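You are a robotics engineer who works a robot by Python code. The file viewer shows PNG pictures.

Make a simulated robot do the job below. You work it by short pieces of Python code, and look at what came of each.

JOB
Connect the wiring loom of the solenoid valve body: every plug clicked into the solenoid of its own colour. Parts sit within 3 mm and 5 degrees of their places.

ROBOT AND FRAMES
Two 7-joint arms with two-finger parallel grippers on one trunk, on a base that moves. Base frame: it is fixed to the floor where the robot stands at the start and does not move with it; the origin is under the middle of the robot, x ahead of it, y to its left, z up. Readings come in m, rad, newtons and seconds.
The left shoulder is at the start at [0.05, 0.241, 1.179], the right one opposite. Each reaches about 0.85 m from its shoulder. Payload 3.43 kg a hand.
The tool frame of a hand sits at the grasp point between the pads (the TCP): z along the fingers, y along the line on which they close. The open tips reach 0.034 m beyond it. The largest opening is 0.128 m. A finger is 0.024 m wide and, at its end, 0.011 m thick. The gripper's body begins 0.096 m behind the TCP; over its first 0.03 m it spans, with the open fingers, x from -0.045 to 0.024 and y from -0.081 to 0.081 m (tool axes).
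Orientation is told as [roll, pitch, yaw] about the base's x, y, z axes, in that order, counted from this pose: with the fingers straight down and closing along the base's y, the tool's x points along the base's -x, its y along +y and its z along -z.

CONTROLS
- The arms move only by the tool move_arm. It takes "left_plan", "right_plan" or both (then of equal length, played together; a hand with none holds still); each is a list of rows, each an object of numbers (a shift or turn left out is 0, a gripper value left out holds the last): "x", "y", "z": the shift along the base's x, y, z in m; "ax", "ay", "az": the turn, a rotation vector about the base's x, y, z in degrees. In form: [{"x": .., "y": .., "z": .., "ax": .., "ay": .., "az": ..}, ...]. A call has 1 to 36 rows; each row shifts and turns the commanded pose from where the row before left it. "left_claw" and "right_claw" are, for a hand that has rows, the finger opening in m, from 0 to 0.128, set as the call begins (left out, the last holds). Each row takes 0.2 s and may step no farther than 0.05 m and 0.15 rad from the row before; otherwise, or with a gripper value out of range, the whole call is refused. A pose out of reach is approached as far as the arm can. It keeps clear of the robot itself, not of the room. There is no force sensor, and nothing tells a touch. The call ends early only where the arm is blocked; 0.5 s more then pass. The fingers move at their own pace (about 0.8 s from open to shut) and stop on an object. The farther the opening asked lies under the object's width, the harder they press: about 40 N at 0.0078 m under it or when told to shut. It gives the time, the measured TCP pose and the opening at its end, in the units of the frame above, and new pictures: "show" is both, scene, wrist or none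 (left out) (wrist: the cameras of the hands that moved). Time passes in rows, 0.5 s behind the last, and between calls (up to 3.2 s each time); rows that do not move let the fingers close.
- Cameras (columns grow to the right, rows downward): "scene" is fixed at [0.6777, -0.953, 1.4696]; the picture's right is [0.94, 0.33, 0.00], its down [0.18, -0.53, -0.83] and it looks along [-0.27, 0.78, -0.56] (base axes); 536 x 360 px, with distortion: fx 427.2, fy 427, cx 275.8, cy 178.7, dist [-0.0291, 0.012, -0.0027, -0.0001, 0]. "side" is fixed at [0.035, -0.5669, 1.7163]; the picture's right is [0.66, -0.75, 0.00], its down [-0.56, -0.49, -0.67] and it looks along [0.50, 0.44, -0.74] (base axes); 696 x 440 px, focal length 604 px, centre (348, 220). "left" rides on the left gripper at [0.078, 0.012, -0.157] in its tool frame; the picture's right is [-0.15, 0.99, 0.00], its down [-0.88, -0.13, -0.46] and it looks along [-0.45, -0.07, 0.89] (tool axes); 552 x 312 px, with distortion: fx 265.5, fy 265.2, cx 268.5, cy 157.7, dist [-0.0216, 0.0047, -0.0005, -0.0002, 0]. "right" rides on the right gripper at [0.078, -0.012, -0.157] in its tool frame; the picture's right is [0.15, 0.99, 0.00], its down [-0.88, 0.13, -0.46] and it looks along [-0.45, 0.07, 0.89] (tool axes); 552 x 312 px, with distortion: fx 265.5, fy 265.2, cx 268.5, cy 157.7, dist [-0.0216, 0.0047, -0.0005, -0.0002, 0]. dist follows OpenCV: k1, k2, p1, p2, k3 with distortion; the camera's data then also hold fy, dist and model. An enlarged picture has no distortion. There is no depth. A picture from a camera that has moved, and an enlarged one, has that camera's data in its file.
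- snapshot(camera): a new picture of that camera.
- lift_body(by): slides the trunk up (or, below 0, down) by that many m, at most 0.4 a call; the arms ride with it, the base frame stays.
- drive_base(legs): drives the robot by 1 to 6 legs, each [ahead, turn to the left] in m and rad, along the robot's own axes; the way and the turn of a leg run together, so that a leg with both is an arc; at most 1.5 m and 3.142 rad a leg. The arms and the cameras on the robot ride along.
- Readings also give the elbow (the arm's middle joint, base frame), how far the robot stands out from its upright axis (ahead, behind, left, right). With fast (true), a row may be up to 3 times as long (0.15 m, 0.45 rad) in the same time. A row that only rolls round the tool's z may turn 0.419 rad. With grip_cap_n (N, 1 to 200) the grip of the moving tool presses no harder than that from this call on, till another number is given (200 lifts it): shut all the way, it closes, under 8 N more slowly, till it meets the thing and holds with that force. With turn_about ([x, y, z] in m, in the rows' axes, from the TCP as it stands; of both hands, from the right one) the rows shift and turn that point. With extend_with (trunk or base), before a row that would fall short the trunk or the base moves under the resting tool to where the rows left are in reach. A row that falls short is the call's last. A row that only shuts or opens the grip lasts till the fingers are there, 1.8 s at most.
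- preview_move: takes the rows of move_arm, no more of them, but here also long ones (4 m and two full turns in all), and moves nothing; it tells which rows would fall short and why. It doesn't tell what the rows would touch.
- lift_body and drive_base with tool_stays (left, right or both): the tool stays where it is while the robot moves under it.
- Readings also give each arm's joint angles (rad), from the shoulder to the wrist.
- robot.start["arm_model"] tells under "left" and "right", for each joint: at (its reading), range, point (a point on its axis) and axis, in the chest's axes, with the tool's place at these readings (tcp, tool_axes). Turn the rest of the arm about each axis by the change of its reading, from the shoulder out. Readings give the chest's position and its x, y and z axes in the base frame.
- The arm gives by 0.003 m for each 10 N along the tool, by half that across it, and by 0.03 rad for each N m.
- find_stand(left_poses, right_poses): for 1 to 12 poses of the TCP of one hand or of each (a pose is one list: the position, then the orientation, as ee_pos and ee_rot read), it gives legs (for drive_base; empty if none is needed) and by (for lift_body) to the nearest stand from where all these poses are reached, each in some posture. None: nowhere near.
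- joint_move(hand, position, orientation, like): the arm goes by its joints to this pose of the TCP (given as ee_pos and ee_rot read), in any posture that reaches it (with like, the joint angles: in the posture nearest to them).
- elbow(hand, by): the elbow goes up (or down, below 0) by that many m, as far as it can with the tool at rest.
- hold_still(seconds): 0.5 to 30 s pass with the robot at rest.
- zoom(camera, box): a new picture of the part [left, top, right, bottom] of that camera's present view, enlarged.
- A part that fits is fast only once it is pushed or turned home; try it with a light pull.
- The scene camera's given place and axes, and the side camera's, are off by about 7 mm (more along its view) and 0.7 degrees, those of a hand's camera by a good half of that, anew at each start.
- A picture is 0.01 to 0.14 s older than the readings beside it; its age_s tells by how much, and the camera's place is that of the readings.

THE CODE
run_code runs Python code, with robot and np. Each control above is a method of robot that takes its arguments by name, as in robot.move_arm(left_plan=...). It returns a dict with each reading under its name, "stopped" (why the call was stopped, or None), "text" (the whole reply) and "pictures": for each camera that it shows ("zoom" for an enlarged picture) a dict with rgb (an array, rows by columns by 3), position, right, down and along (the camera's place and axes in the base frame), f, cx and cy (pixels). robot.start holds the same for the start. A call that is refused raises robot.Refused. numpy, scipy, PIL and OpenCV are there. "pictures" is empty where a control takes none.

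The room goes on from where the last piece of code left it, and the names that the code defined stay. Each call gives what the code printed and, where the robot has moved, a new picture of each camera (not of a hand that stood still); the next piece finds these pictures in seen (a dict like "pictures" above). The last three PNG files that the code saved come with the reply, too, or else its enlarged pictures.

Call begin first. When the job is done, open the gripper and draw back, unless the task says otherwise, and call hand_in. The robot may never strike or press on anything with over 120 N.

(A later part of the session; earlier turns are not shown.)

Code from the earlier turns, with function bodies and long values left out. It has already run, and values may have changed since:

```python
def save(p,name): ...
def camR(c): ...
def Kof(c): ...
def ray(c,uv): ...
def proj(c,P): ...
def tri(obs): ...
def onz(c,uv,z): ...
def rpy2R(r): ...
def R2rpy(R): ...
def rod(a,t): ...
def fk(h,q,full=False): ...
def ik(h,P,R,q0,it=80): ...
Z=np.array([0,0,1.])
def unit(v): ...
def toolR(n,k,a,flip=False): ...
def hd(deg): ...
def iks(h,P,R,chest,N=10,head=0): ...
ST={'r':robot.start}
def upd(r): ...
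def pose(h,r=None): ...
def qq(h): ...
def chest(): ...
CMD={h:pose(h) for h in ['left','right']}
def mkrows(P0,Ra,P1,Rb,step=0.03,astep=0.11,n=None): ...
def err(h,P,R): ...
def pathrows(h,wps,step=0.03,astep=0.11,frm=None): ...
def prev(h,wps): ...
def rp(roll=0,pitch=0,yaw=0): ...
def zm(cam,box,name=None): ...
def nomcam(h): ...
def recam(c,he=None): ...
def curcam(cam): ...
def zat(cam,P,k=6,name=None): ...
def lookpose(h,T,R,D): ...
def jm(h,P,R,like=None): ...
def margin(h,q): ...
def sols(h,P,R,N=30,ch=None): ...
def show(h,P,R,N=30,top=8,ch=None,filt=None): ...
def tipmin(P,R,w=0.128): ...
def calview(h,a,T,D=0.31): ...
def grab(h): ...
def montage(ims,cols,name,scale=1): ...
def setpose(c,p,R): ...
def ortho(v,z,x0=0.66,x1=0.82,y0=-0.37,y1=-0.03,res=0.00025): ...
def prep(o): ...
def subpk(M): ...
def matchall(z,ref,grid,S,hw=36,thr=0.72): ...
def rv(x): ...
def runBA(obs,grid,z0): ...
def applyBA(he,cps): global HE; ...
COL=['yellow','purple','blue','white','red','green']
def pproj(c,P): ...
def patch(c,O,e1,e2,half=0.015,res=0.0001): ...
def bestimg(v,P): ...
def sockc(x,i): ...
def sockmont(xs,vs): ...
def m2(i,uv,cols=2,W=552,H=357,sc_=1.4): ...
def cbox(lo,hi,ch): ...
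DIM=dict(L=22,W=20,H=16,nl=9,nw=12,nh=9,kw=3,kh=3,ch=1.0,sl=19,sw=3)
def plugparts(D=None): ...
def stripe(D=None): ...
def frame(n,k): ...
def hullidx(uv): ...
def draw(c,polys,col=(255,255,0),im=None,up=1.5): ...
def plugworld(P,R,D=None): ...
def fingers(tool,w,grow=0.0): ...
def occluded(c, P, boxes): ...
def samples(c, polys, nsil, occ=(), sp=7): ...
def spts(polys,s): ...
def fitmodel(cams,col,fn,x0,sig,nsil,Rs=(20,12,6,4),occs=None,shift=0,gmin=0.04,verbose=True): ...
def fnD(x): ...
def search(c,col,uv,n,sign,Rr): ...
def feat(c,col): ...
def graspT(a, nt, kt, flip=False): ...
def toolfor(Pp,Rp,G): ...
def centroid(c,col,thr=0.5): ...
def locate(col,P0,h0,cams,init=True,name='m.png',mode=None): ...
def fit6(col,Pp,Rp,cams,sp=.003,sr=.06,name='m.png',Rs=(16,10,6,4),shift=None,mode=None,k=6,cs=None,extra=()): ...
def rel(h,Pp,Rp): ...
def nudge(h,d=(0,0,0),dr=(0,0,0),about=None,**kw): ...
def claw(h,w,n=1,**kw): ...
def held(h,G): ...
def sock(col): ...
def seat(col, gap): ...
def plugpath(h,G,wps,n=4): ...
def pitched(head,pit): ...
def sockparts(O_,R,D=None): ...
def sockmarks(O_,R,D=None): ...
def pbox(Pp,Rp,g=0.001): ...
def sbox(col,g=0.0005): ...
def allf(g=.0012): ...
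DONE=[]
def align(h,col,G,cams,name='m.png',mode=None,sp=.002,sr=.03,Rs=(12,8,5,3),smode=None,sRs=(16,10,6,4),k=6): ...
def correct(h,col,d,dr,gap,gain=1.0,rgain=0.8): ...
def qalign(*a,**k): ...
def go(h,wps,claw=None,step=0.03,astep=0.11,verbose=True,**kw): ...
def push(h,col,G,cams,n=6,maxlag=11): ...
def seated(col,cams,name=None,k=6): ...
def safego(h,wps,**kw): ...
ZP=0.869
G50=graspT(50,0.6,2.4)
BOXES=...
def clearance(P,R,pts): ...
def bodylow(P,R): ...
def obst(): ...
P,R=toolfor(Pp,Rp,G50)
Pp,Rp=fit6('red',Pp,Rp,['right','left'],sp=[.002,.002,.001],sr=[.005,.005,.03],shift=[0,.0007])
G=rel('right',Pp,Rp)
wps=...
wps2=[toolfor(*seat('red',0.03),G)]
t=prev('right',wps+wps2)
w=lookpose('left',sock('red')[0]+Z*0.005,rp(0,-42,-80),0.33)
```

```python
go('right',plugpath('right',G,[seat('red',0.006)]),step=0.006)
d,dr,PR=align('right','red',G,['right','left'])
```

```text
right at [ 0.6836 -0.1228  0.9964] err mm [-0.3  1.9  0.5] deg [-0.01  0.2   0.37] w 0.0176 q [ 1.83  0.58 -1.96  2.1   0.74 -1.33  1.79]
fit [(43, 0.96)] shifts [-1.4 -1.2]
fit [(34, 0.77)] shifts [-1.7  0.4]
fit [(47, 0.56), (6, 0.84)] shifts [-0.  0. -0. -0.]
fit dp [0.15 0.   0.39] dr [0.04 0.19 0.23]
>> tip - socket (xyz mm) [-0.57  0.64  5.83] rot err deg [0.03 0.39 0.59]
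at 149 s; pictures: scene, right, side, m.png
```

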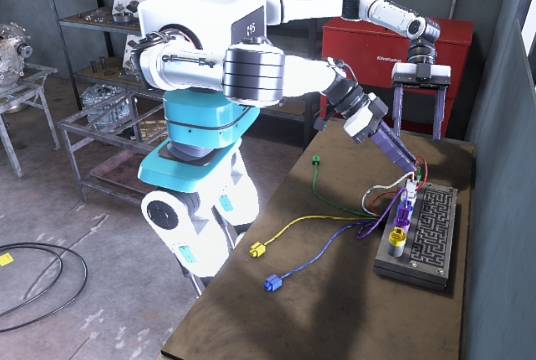

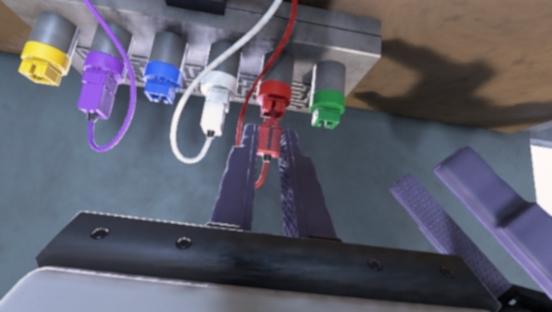

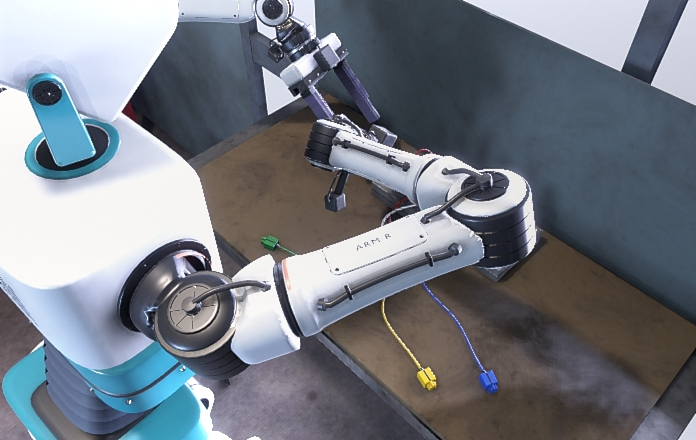

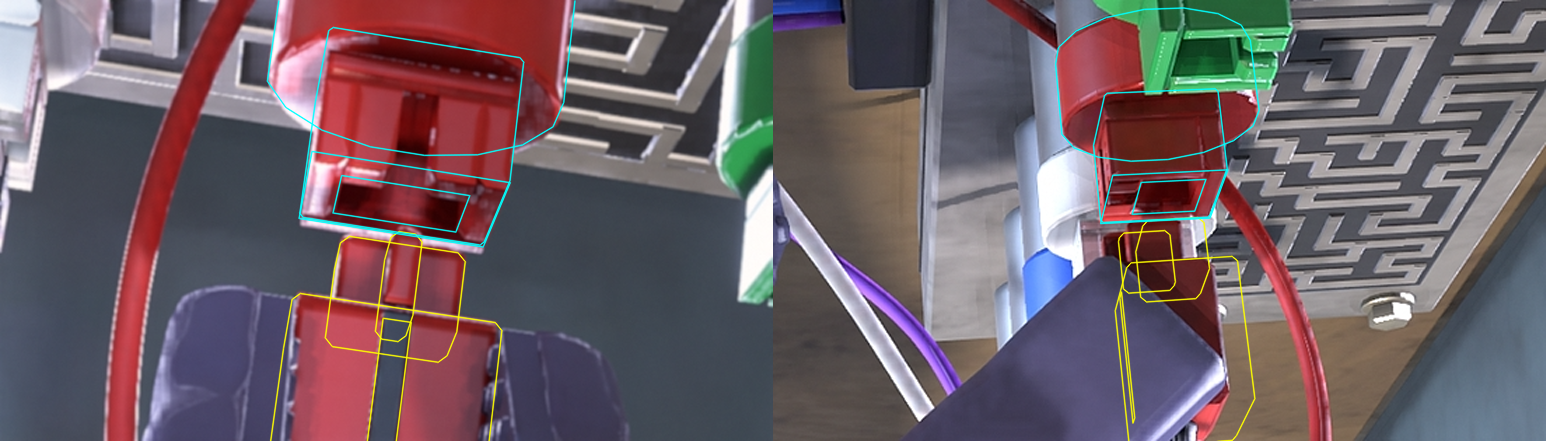

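```python
Pp,Rp=held('right',G);G=rel('right',Pp+[-0.003,0,0.0008],Rp)
d,dr,PR=align('right','red',G,['right','left','scene'],sRs=(16,10,6,4),Rs=(10,8,5,3))
montage([zat('right',sock('red')[0]+Z*0.003,9),zat('left',sock('red')[0]+Z*0.003,12)],2,'m2.png',1.5)
```

```text
right tip in plug frame (n,s,k) mm [ 1.15  0.32 -0.4 ] a 49.81 y axis [ 0.003 -1.     0.001]
fit [(40, 0.93)] shifts [-1.4 -1.2]
fit [(36, 0.75)] shifts [-1.7  0.5]
fit [(21, 0.57)] shifts [-0.2 -0.5]
fit [(45, 0.72), (15, 0.85), (14, 1.15)] shifts [-0. -0.  0.  0. -0. -0.]
fit dp [-0.35  0.17  0.99] dr [-0.29  0.88  1.64]
>> tip - socket (xyz mm) [-4.3   0.7   7.22] rot err deg [-0.3   1.08  2.  ]
at 149 s; pictures: m.png, m2.png
```

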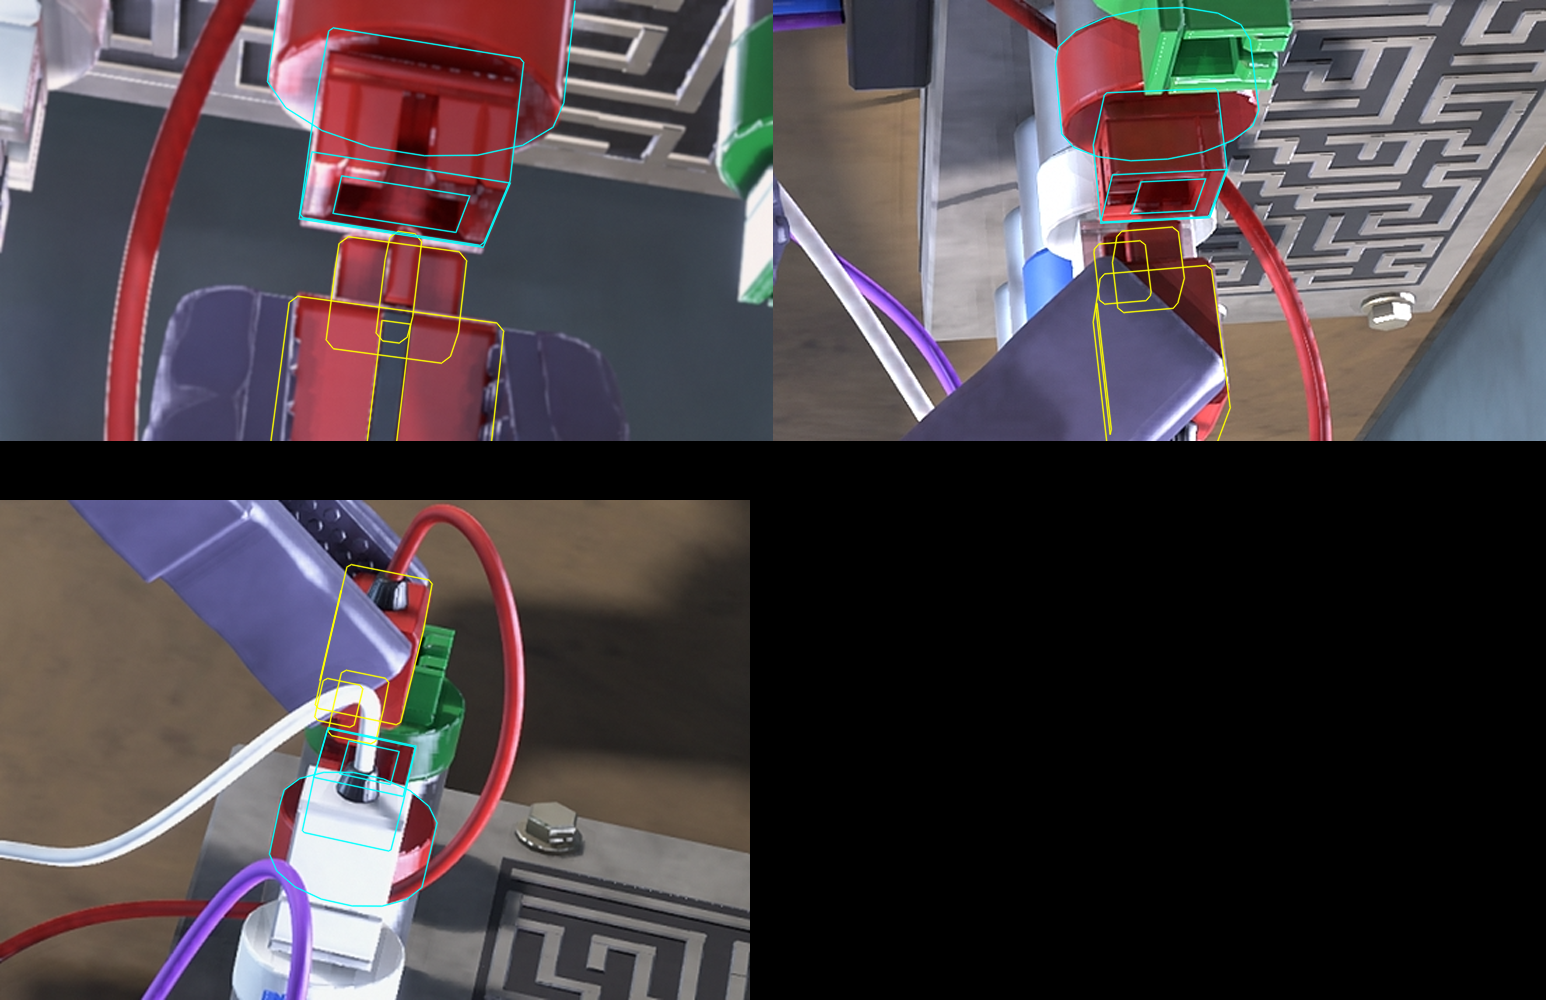

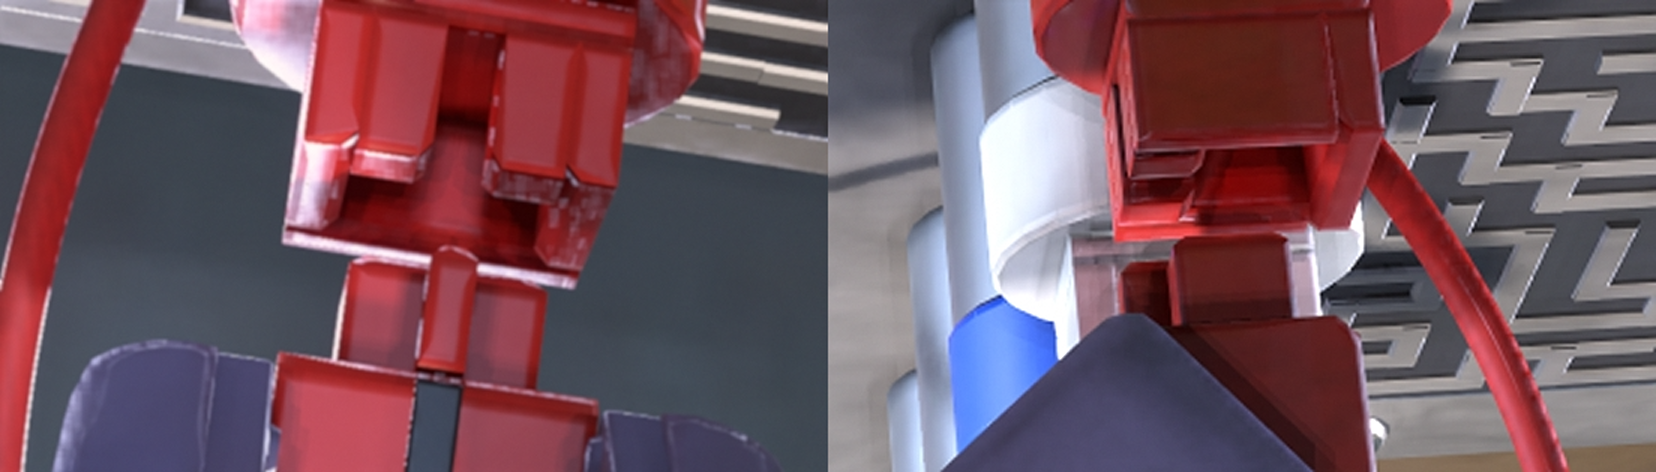

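```python
G=graspT(49.9,1.6,-0.1)
nudge('right',[0.0033,-0.0005,-0.0035],[0,-0.2,-0.3],step=0.002)
d,dr,PR=align('right','red',G,['right','left','scene'],sr=.008,Rs=(10,8,5,3))
montage([zat('right',sock('red')[0]+Z*0.003,9),zat('left',sock('red')[0]+Z*0.003,12)],2,'m2.png',1.5)
```

```text
right at [ 0.6844 -0.1245  0.9923] err mm [-2.8  0.7 -0.1] deg [ 0.18 -0.08  0.3 ] w 0.0176 q [ 1.82  0.57 -1.97  2.09  0.72 -1.33  1.8 ]
fit [(43, 0.82)] shifts [ 0.  -0.2]
fit [(33, 0.96)] shifts [-1.8  0.5]
fit [(19, 0.54)] shifts [-0.2 -0.7]
fit [(52, 0.6), (17, 0.47), (14, 2.37)] shifts [-0. -0.  0.  0. -0. -0.]
fit dp [0.12 0.27 0.15] dr [-0.08 -0.09  0.06]
>> tip - socket (xyz mm) [-1.98  0.25  3.75] rot err deg [-0.06 -0.26  0.1 ]
at 150 s; pictures: scene, right, side, m.png, m2.png
```

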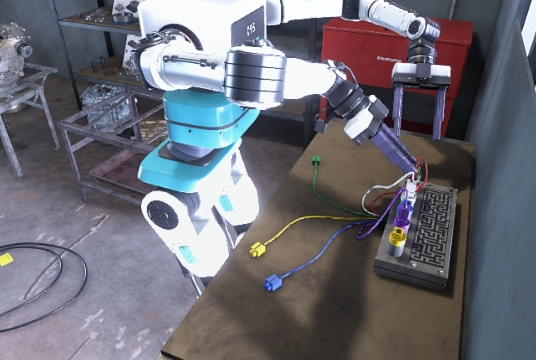

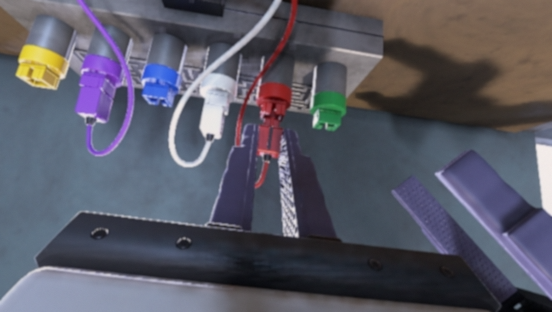

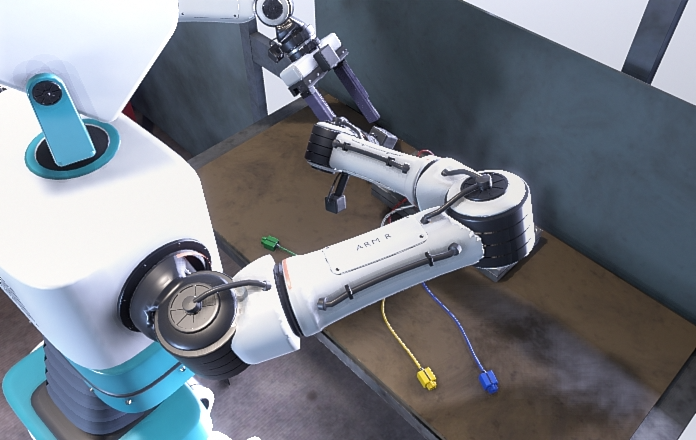

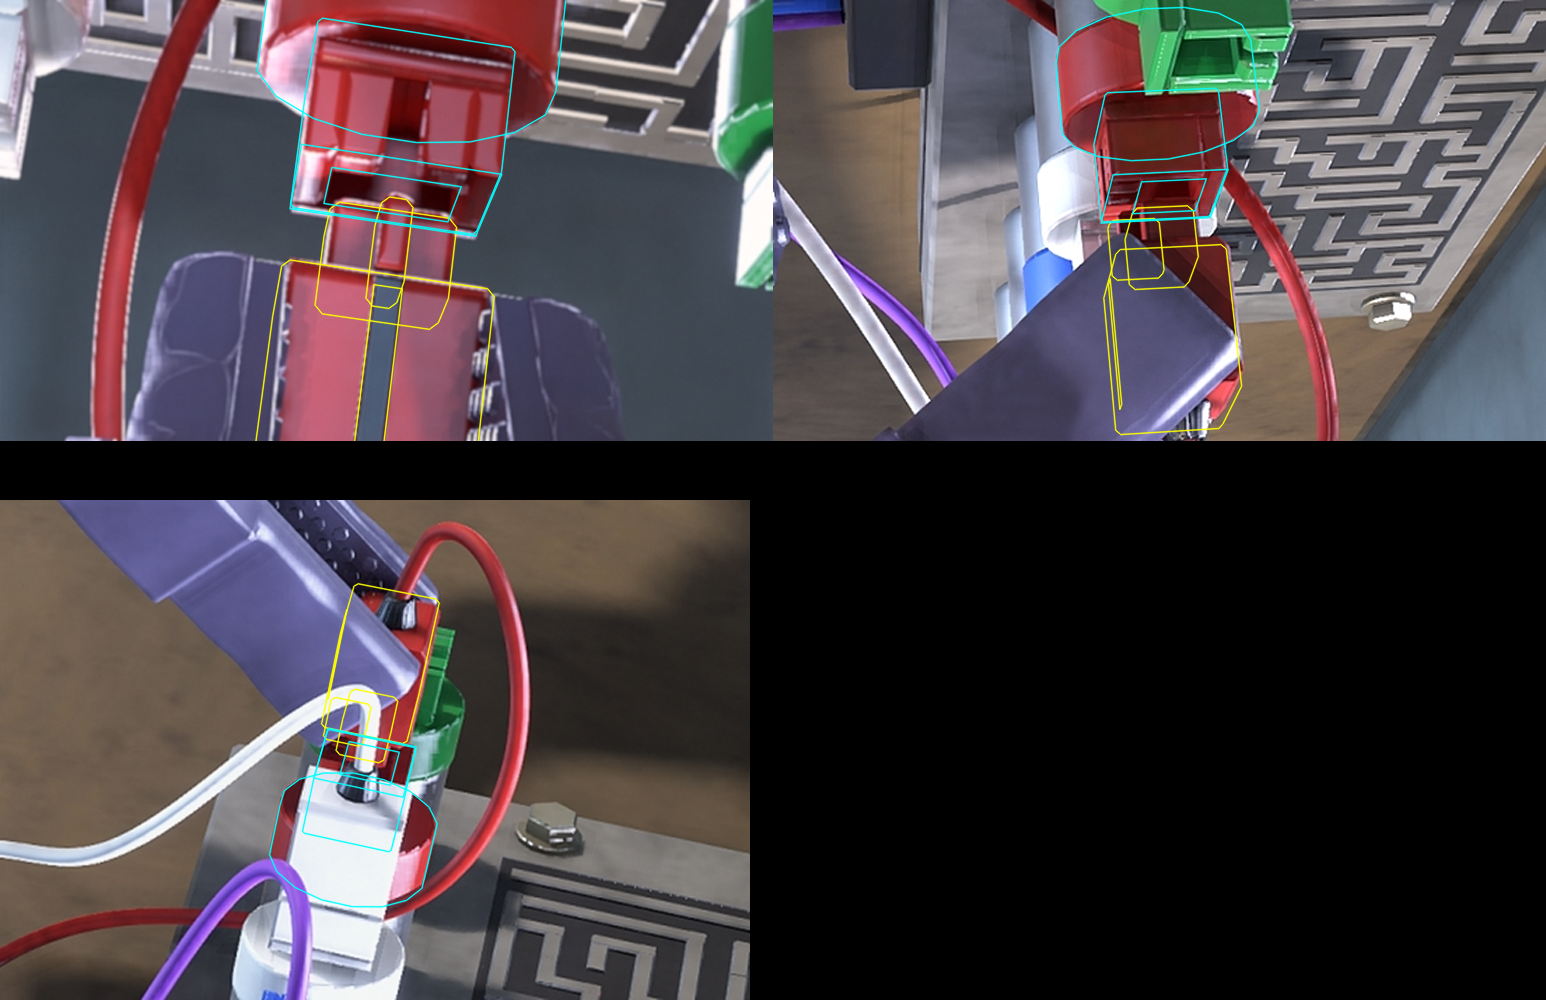

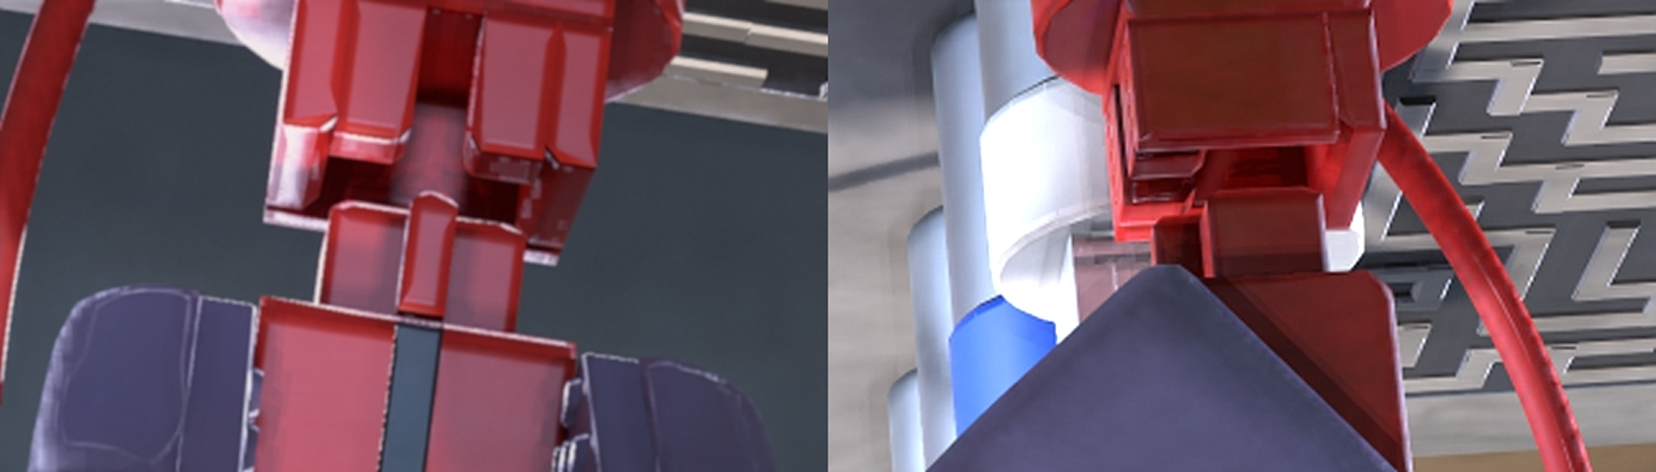

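```python
nudge('right',[0.001,0,-0.0028],step=0.0012)
d,dr,PR=qalign('right','red',G,['right','left'],sr=.008,Rs=(8,6,4,3))
montage([zat('right',sock('red')[0]+Z*0.003,9),zat('left',sock('red')[0]+Z*0.003,12)],2,'m2.png',1.5)
```

```text
right at [ 0.6857 -0.1255  0.9902] err mm [-2.5 -0.3  0.6] deg [ 0.18 -0.08  0.3 ] w 0.0176 q [ 1.81  0.57 -1.97  2.08  0.71 -1.33  1.8 ]
>> tip [-1.18 -0.    1.07] rot [ 0.01 -0.25  0.09] chest [0.1393, 0.0004, 1.1816] ee [0.6857, -0.1255, 0.9902]
at 150 s; pictures: scene, side, m.png, m2.png
```

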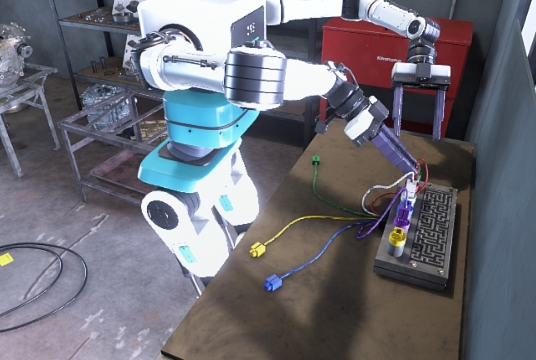

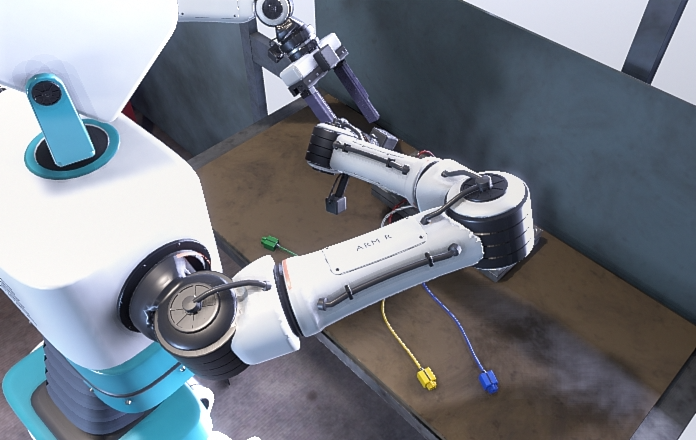

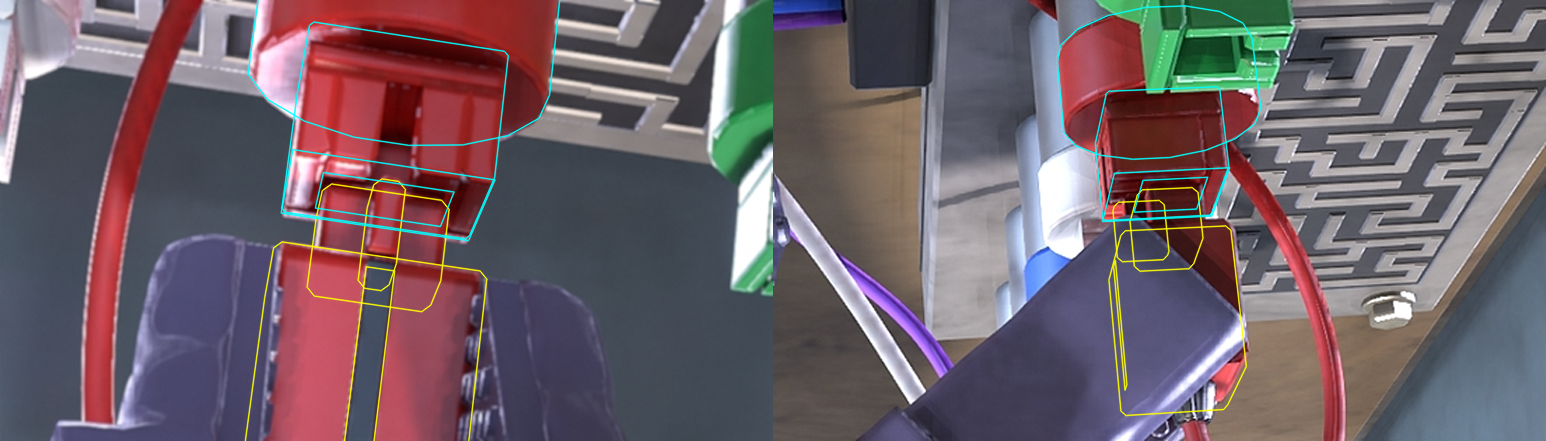

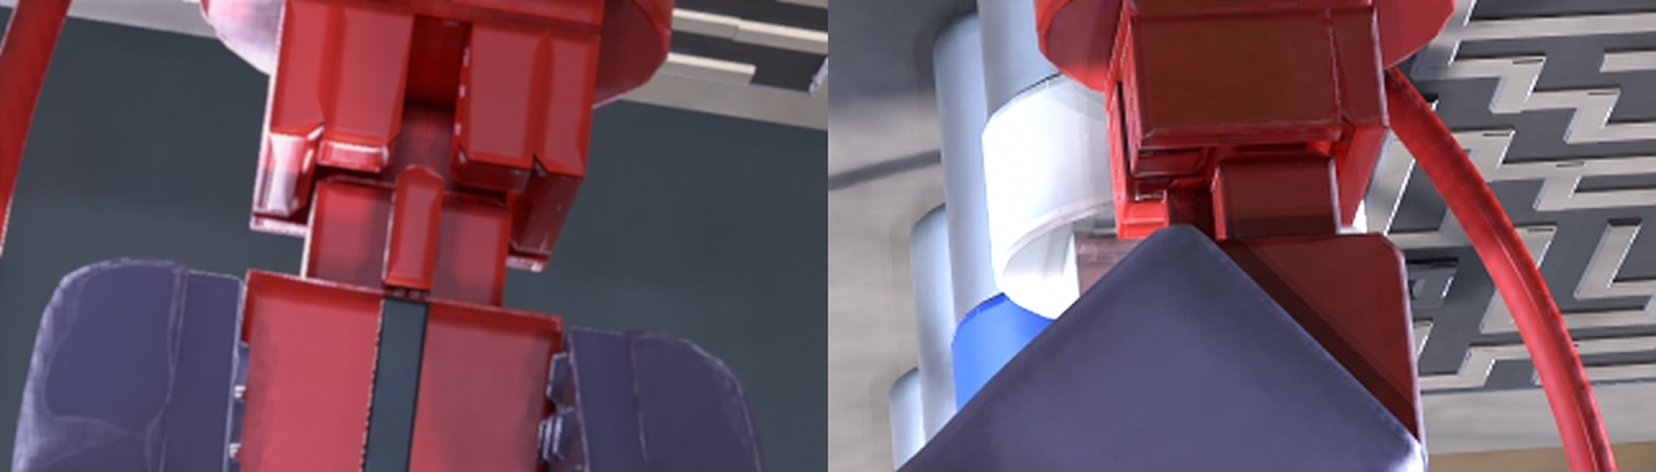

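```python
nudge('right',[0,0,-0.0045],step=0.001)
d,dr,PR=qalign('right','red',G,['right','left'],sr=.008,Rs=(8,6,4,3),name='m3.png')
montage([zat('right',sock('red')[0]+Z*0.003,9),zat('left',sock('red')[0]+Z*0.003,12)],2,'m2.png',1.5)
```

```text
right at [ 0.6854 -0.1248  0.9878] err mm [-2.8  0.4  2.7] deg [-0.03 -0.41  0.19] w 0.0176 q [ 1.8   0.56 -1.97  2.08  0.7  -1.34  1.81]
>> tip [-1.18  0.07 -1.32] rot [-0.09 -0.56 -0.04] chest [0.1383, 0.0007, 1.1809] ee [0.6854, -0.1248, 0.9878]
at 152 s; pictures: scene, side, m3.png, m2.png
```

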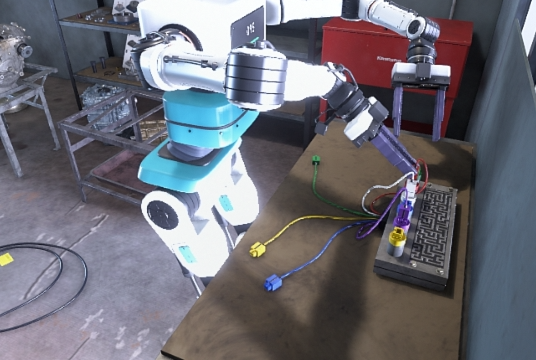

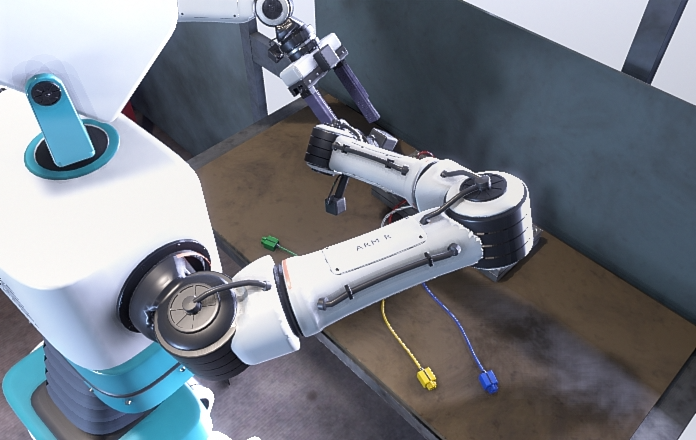

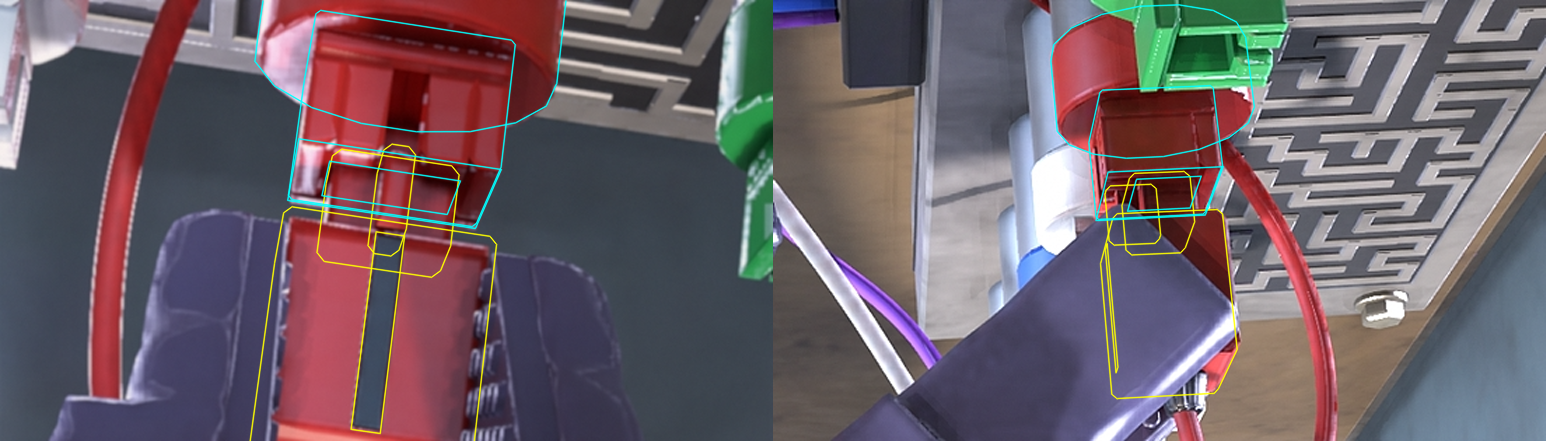

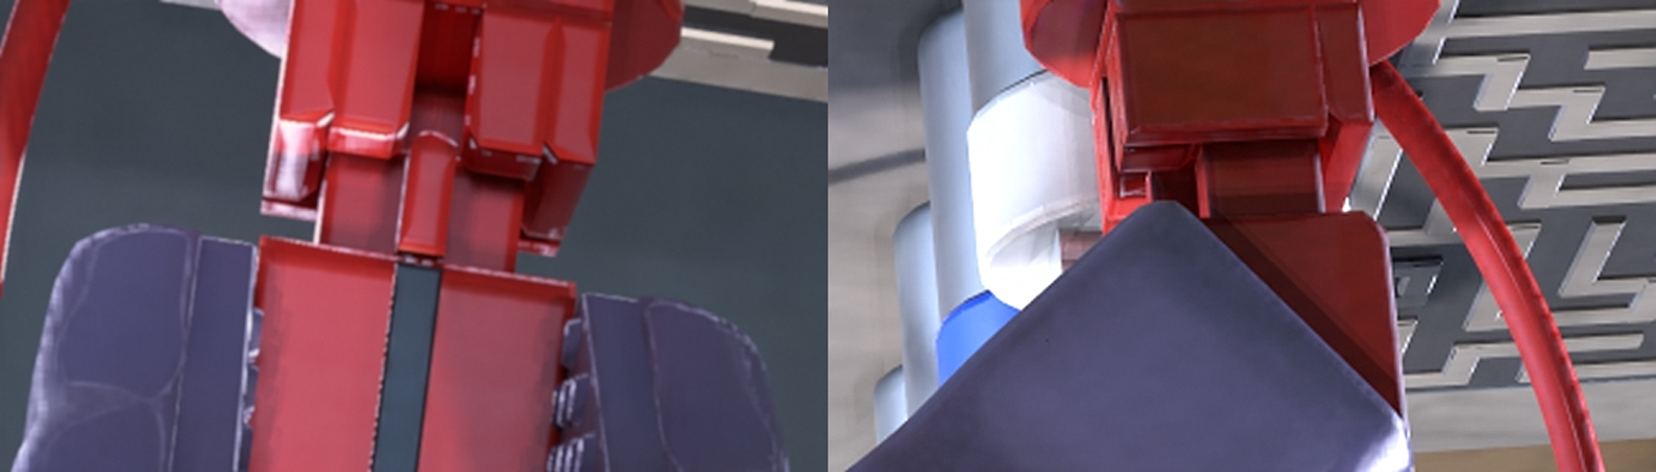

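```python
def push(h,col,G,cams,n=7,maxlag=10.5):
    for i in range(n):
        nudge(h,[0,0,-0.0025],step=0.001)
        d,dr,PR=qalign(h,col,G,cams,sr=.008,Rs=(8,6,4,3),name='m3.png')
        lag=err(h,*CMD[h])[0][2]
        if lag>maxlag or (d[2]<-0.007 and lag>8): break
    return d,dr,PR
d,dr,PR=push('right','red',G,['right','left'])
montage([zat('right',sock('red')[0]+Z*0.003,9),zat('left',sock('red')[0]+Z*0.003,12)],2,'m2.png',1.5)
```

```text
right at [ 0.6862 -0.1241  0.987 ] err mm [-2.   1.1  4.4] deg [-0.04 -0.58  0.14] w 0.0176 q [ 1.8   0.56 -1.98  2.08  0.69 -1.34  1.82]
>> tip [-1.24  0.13 -1.43] rot [-0.15 -0.71 -0.16] chest [0.1379, 0.0009, 1.1808] ee [0.6862, -0.1241, 0.987]
right at [ 0.6844 -0.1244  0.9864] err mm [-3.8  0.8  6.3] deg [-0.  -1.1 -0. ] w 0.0176 q [ 1.79  0.56 -1.98  2.09  0.67 -1.34  1.82]
>> tip [-1.29  0.05 -3.5 ] rot [-0.16 -1.2  -0.25] chest [0.1379, 0.0008, 1.1809] ee [0.6844, -0.1244, 0.9864]
right at [ 0.6858 -0.125   0.9827] err mm [-2.4  0.2  5.1] deg [-0.01 -0.75  0.01] w 0.0176 q [ 1.8   0.56 -2.    2.08  0.68 -1.33  1.83]
>> tip [-1.29  0.15 -7.06] rot [-0.18 -0.67 -0.21] chest [0.138, 0.0009, 1.1807] ee [0.6858, -0.125, 0.9827]
right at [ 0.6853 -0.1243  0.9826] err mm [-2.9  0.9  7.5] deg [-0.01 -0.75  0.01] w 0.0176 q [ 1.8   0.56 -2.    2.08  0.67 -1.33  1.83]
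>> tip [-1.36  0.15 -7.63] rot [-0.16 -0.72 -0.23] chest [0.1378, 0.0009, 1.1808] ee [0.6853, -0.1243, 0.9826]
right at [ 0.6847 -0.1254  0.982 ] err mm [-3.5 -0.2  9.4] deg [-0.04 -1.15  0.07] w 0.0176 q [ 1.79  0.56 -2.    2.08  0.66 -1.34  1.84]
>> tip [-1.21  0.07 -7.73] rot [-0.19 -1.25 -0.19] chest [0.137, -0.0014, 1.1816] ee [0.6847, -0.1254, 0.982]
at 156 s; pictures: scene, right, side, m3.png, m2.png
```

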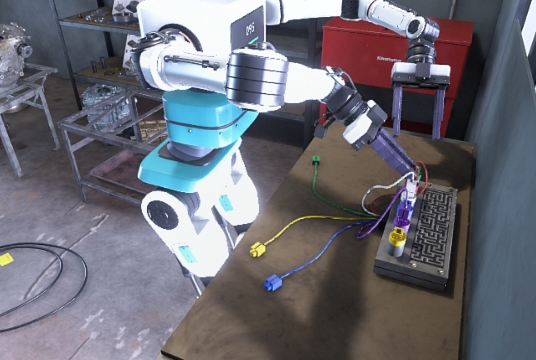

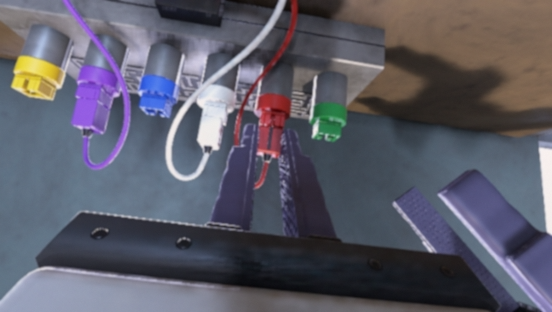

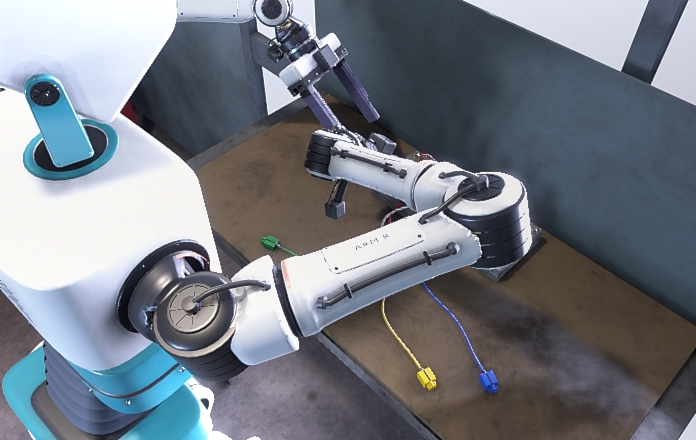

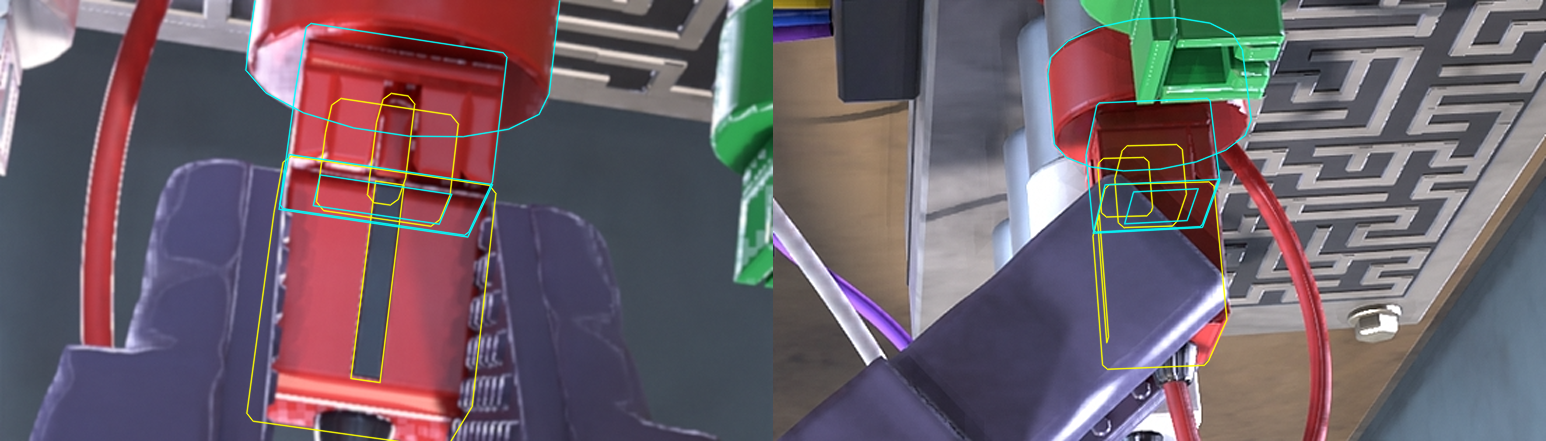

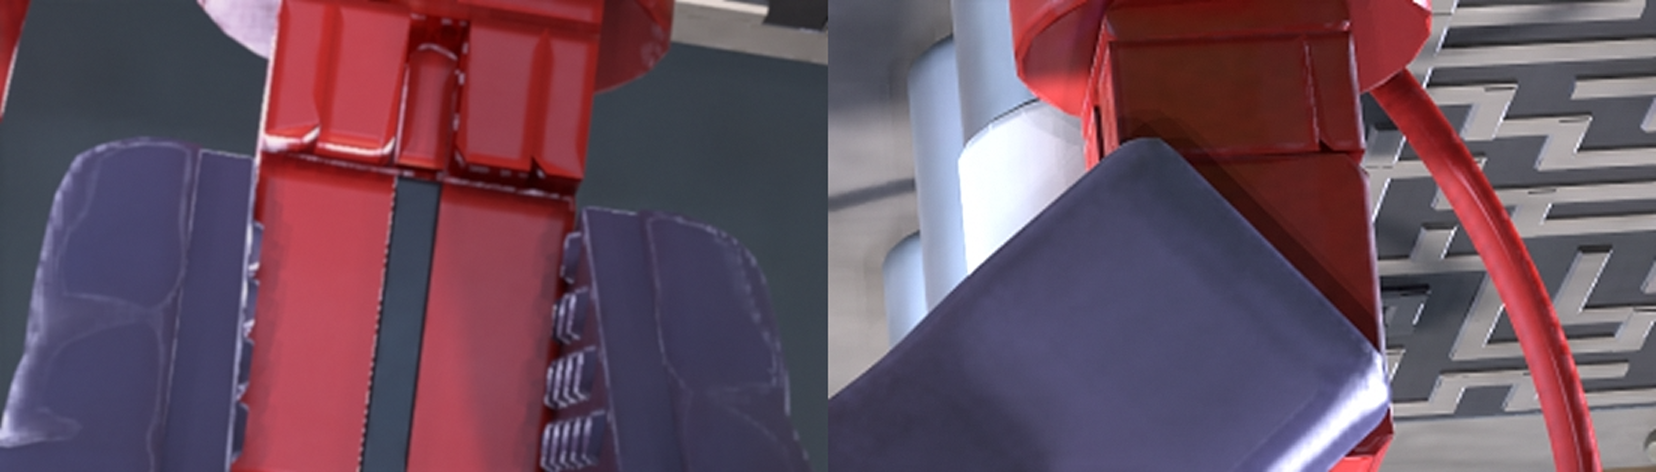

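```python
def finish(h,col,G,cams,wopen=0.03,back=0.06):
    e=err(h,*CMD[h])[0]/1000
    nudge(h,[0.5*e[0],0.5*e[1],e[2]+0.0025],step=0.002)
    d,dr,PR=qalign(h,col,G,cams,sr=.008,Rs=(8,6,4,3),name='m3.png')
    nudge(h,[0,0,-0.0025],step=0.002)
    if d[2]>-0.007: print('NOT HELD');return
    claw(h,wopen,4)
    p,R=CMD[h];go(h,(p-back*R[:,2],R),step=0.012);DONE.append(col)
finish('right','red',G,['right','left'])
ims=[]
cc,pl_=seated('red',['right','left']);montage(cc+[draw(c,pl_,up=1) for c in cc],2,'m.png',1.4)
```

```text
right at [ 0.6865 -0.1242  0.9812] err mm [ 0.   1.1 -3.3] deg [-0.11 -0.    0.35] w 0.0176 q [ 1.8   0.56 -1.99  2.08  0.69 -1.32  1.82]
>> tip [-1.3   0.22 -7.86] rot [-0.28 -0.09  0.11] chest [0.141, 0.0016, 1.181] ee [0.6865, -0.1242, 0.9812]
right at [ 0.6865 -0.1242  0.9812] err mm [ 0.   1.1 -0.8] deg [-0.04 -0.    0.44] w 0.0176 q [ 1.8   0.56 -1.99  2.08  0.69 -1.32  1.82]
right width 0.0296
right at [ 0.6401 -0.1216  1.0196] err mm [-0.5  0.4 -1. ] deg [-0.04 -0.    0.55] w 0.0296 q [ 1.88  0.59 -1.93  2.25  0.79 -1.45  1.86]
red offset from flush mm [-0.2   0.29 -0.6 ] deg [0.03 0.5  1.89]
at 161 s; pictures: scene, right, side, m3.png, m.png
```

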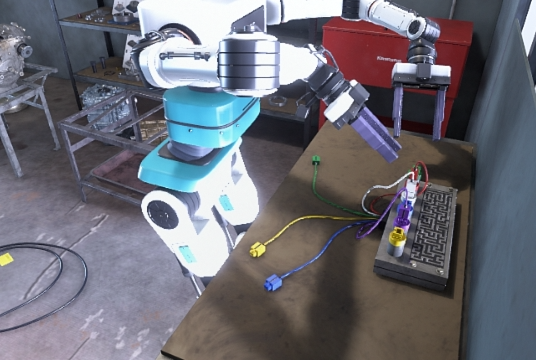

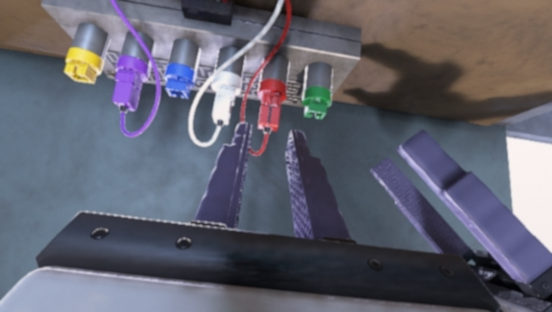

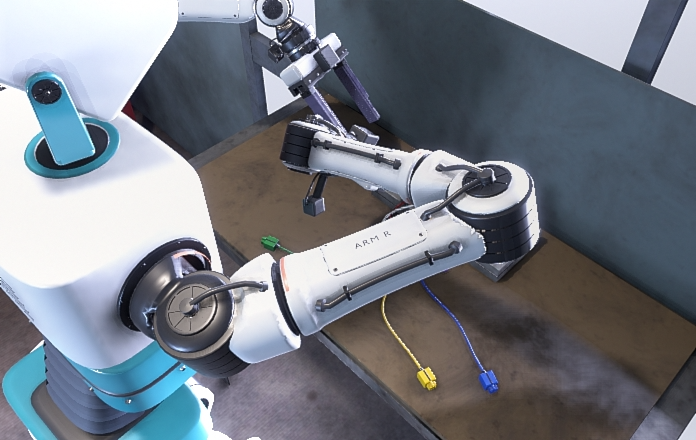

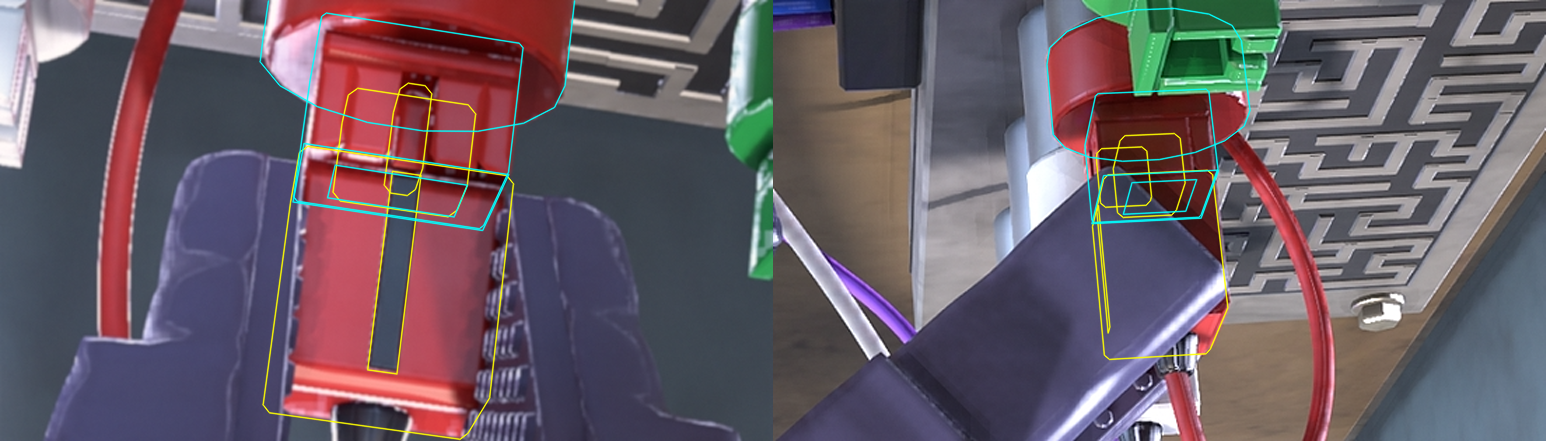

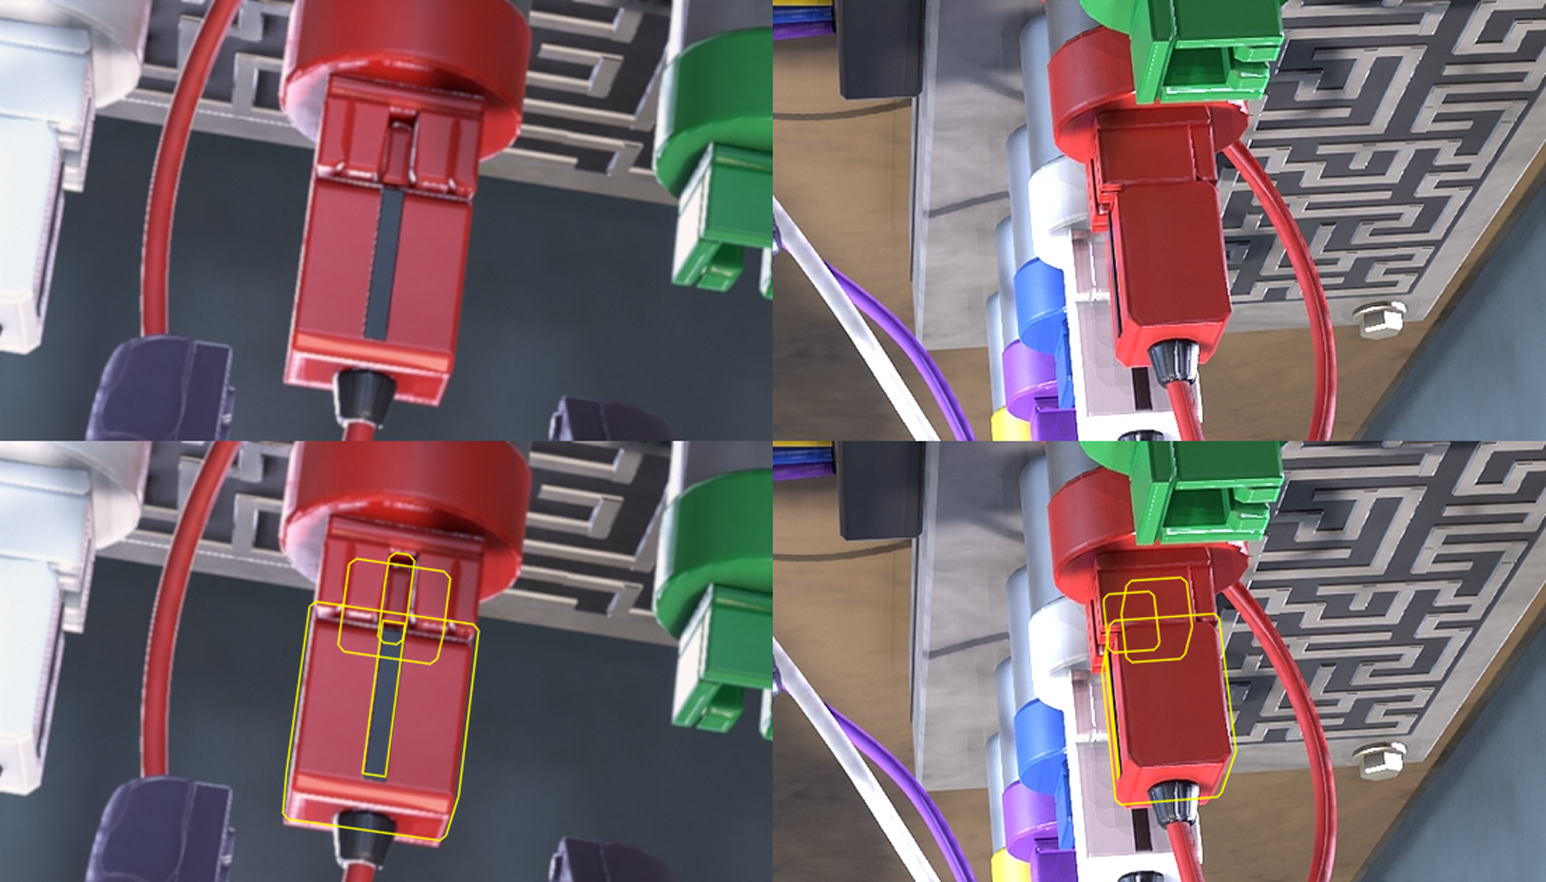

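```python
Pp,Rp=seat('red',-0.0078)
ks3=['L','W','H']
def fn3(x):
    D=dict(DIM);D.update(zip(ks3,x[3:]));return plugworld(Pp+x[:3],Rp,D)
x,_=fitmodel(cc,'rgb',fn3,[0,0,0,22,20,16],[.0002,.0002,.0005,1,1,1],3,Rs=(6,4,3),occs=[allf()+sbox('red')]*2,shift=.0001);print(x)
GB=graspT(135,2.4,2.6,True);GA=graspT(-45,0.3,-0.5,True)
Pg,Rg=np.array([0.466,0.004,ZP]),frame(hd(110),Z)
print('B pick');o=show('left',*toolfor(Pg,Rg,GB),15,3)
for Ph,hh,pit in [([0.53,-0.08,1.03],90,45),([0.53,-0.08,1.03],100,45)]:
    Rh=pitched(hh,pit)
    print('B hand',Ph,hh);o=show('left',*toolfor(np.array(Ph),Rh,GB),15,4)
    print('A hand');o=show('right',*toolfor(np.array(Ph),Rh,GA),15,4)
print('A ins');o=show('right',*toolfor(*seat('green',0),GA),15,4)
```

```text
fit [(79, 0.04), (36, 0.46)] shifts [-0. -0.  0.  0.]
[-0.0001  0.0002 -0.0001 22.5876 19.1535 14.0843]
B pick
   [ 1.42  0.91 -1.95  2.43  0.65 -0.63 -2.49] m 0.08 elb [0.39 0.47 1.14]
   [-0.06  0.18 -0.33  2.43 -2.44  1.66 -0.53] m 0.08 elb [0.19 0.29 0.88]
   [ 1.69  0.81 -2.25  2.43 -2.7   0.52  0.99] m 0.08 elb [0.42 0.45 1.2 ]
B hand [0.53, -0.08, 1.03] 90
   [ 0.58  0.66 -0.85  1.95  2.17 -0.68  1.92] m 0.57 elb [0.34 0.42 0.98]
   [ 1.47  0.78 -1.96  1.95  0.58  0.52 -2.47] m 0.53 elb [0.42 0.45 1.15]
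   [ 1.83  0.57 -2.44  1.95 -2.02 -0.79  0.28] m 0.13 elb [0.45 0.4  1.24]
   [ 0.97  0.81 -1.35  1.95  2.8  -0.47  1.43] m 0.06 elb [0.38 0.45 1.06]
A hand
   [ 0.17  0.61 -0.1   1.89 -1.01  1.31  1.96] m 0.62 elb [ 0.25 -0.42  0.93]
   [ 0.75  1.17 -1.09  1.89 -0.23  0.9   1.35] m 0.62 elb [ 0.29 -0.52  1.09]
   [ 1.27  1.21 -1.72  1.89  0.07  0.89  1.09] m 0.62 elb [ 0.31 -0.52  1.14]
   [ 0.78  1.18 -1.13  1.89 -0.21  0.9   1.33] m 0.62 elb [ 0.29 -0.52  1.09]
B hand [0.53, -0.08, 1.03] 100
   [ 1.26  0.87 -1.76  2.11 -2.27 -0.26  0.29] m 0.40 elb [0.39 0.46 1.11]
   [ 1.52  0.8  -2.07  2.11 -1.9  -0.43  0.  ] m 0.40 elb [0.42 0.45 1.16]
   [ 0.41  0.66 -0.76  2.11  1.81 -0.52  2.2 ] m 0.40 elb [0.3  0.42 0.96]
   [ 0.59  0.77 -0.98  2.11 -1.11  0.35 -1.09] m 0.40 elb [0.33 0.44 0.99]
A hand
   [ 0.63  0.97 -0.8   1.71 -0.48  1.19  1.57] m 0.80 elb [ 0.31 -0.49  1.04]
   [ 1.44  1.07 -1.9   1.71  0.09  1.11  1.09] m 0.67 elb [ 0.35 -0.5   1.16]
   [ 0.38  0.69 -0.32  1.71 -0.84  1.4   1.84] m 0.61 elb [ 0.3  -0.43  0.96]
   [ 1.64  1.02 -2.17  1.71  0.25  1.13  0.97] m 0.40 elb [ 0.37 -0.5   1.18]
A ins
   [ 1.81  0.42 -1.91  1.94  0.88 -1.33  1.75] m 0.58 elb [ 0.47 -0.35  1.24]
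   [ 1.29  0.45 -1.34  1.94  0.58 -1.66  1.39] m 0.35 elb [ 0.47 -0.36  1.11]
   [ 0.47 -0.34 -0.35  1.94  2.67  1.73 -2.91] m 0.06 elb [ 0.34 -0.13  0.93]
   [ 0.47 -0.35 -0.35  1.94 -0.48 -1.73  0.22] m 0.05 elb [ 0.34 -0.13  0.93]
at 161 s; pictures: none, as the robot has not moved
```

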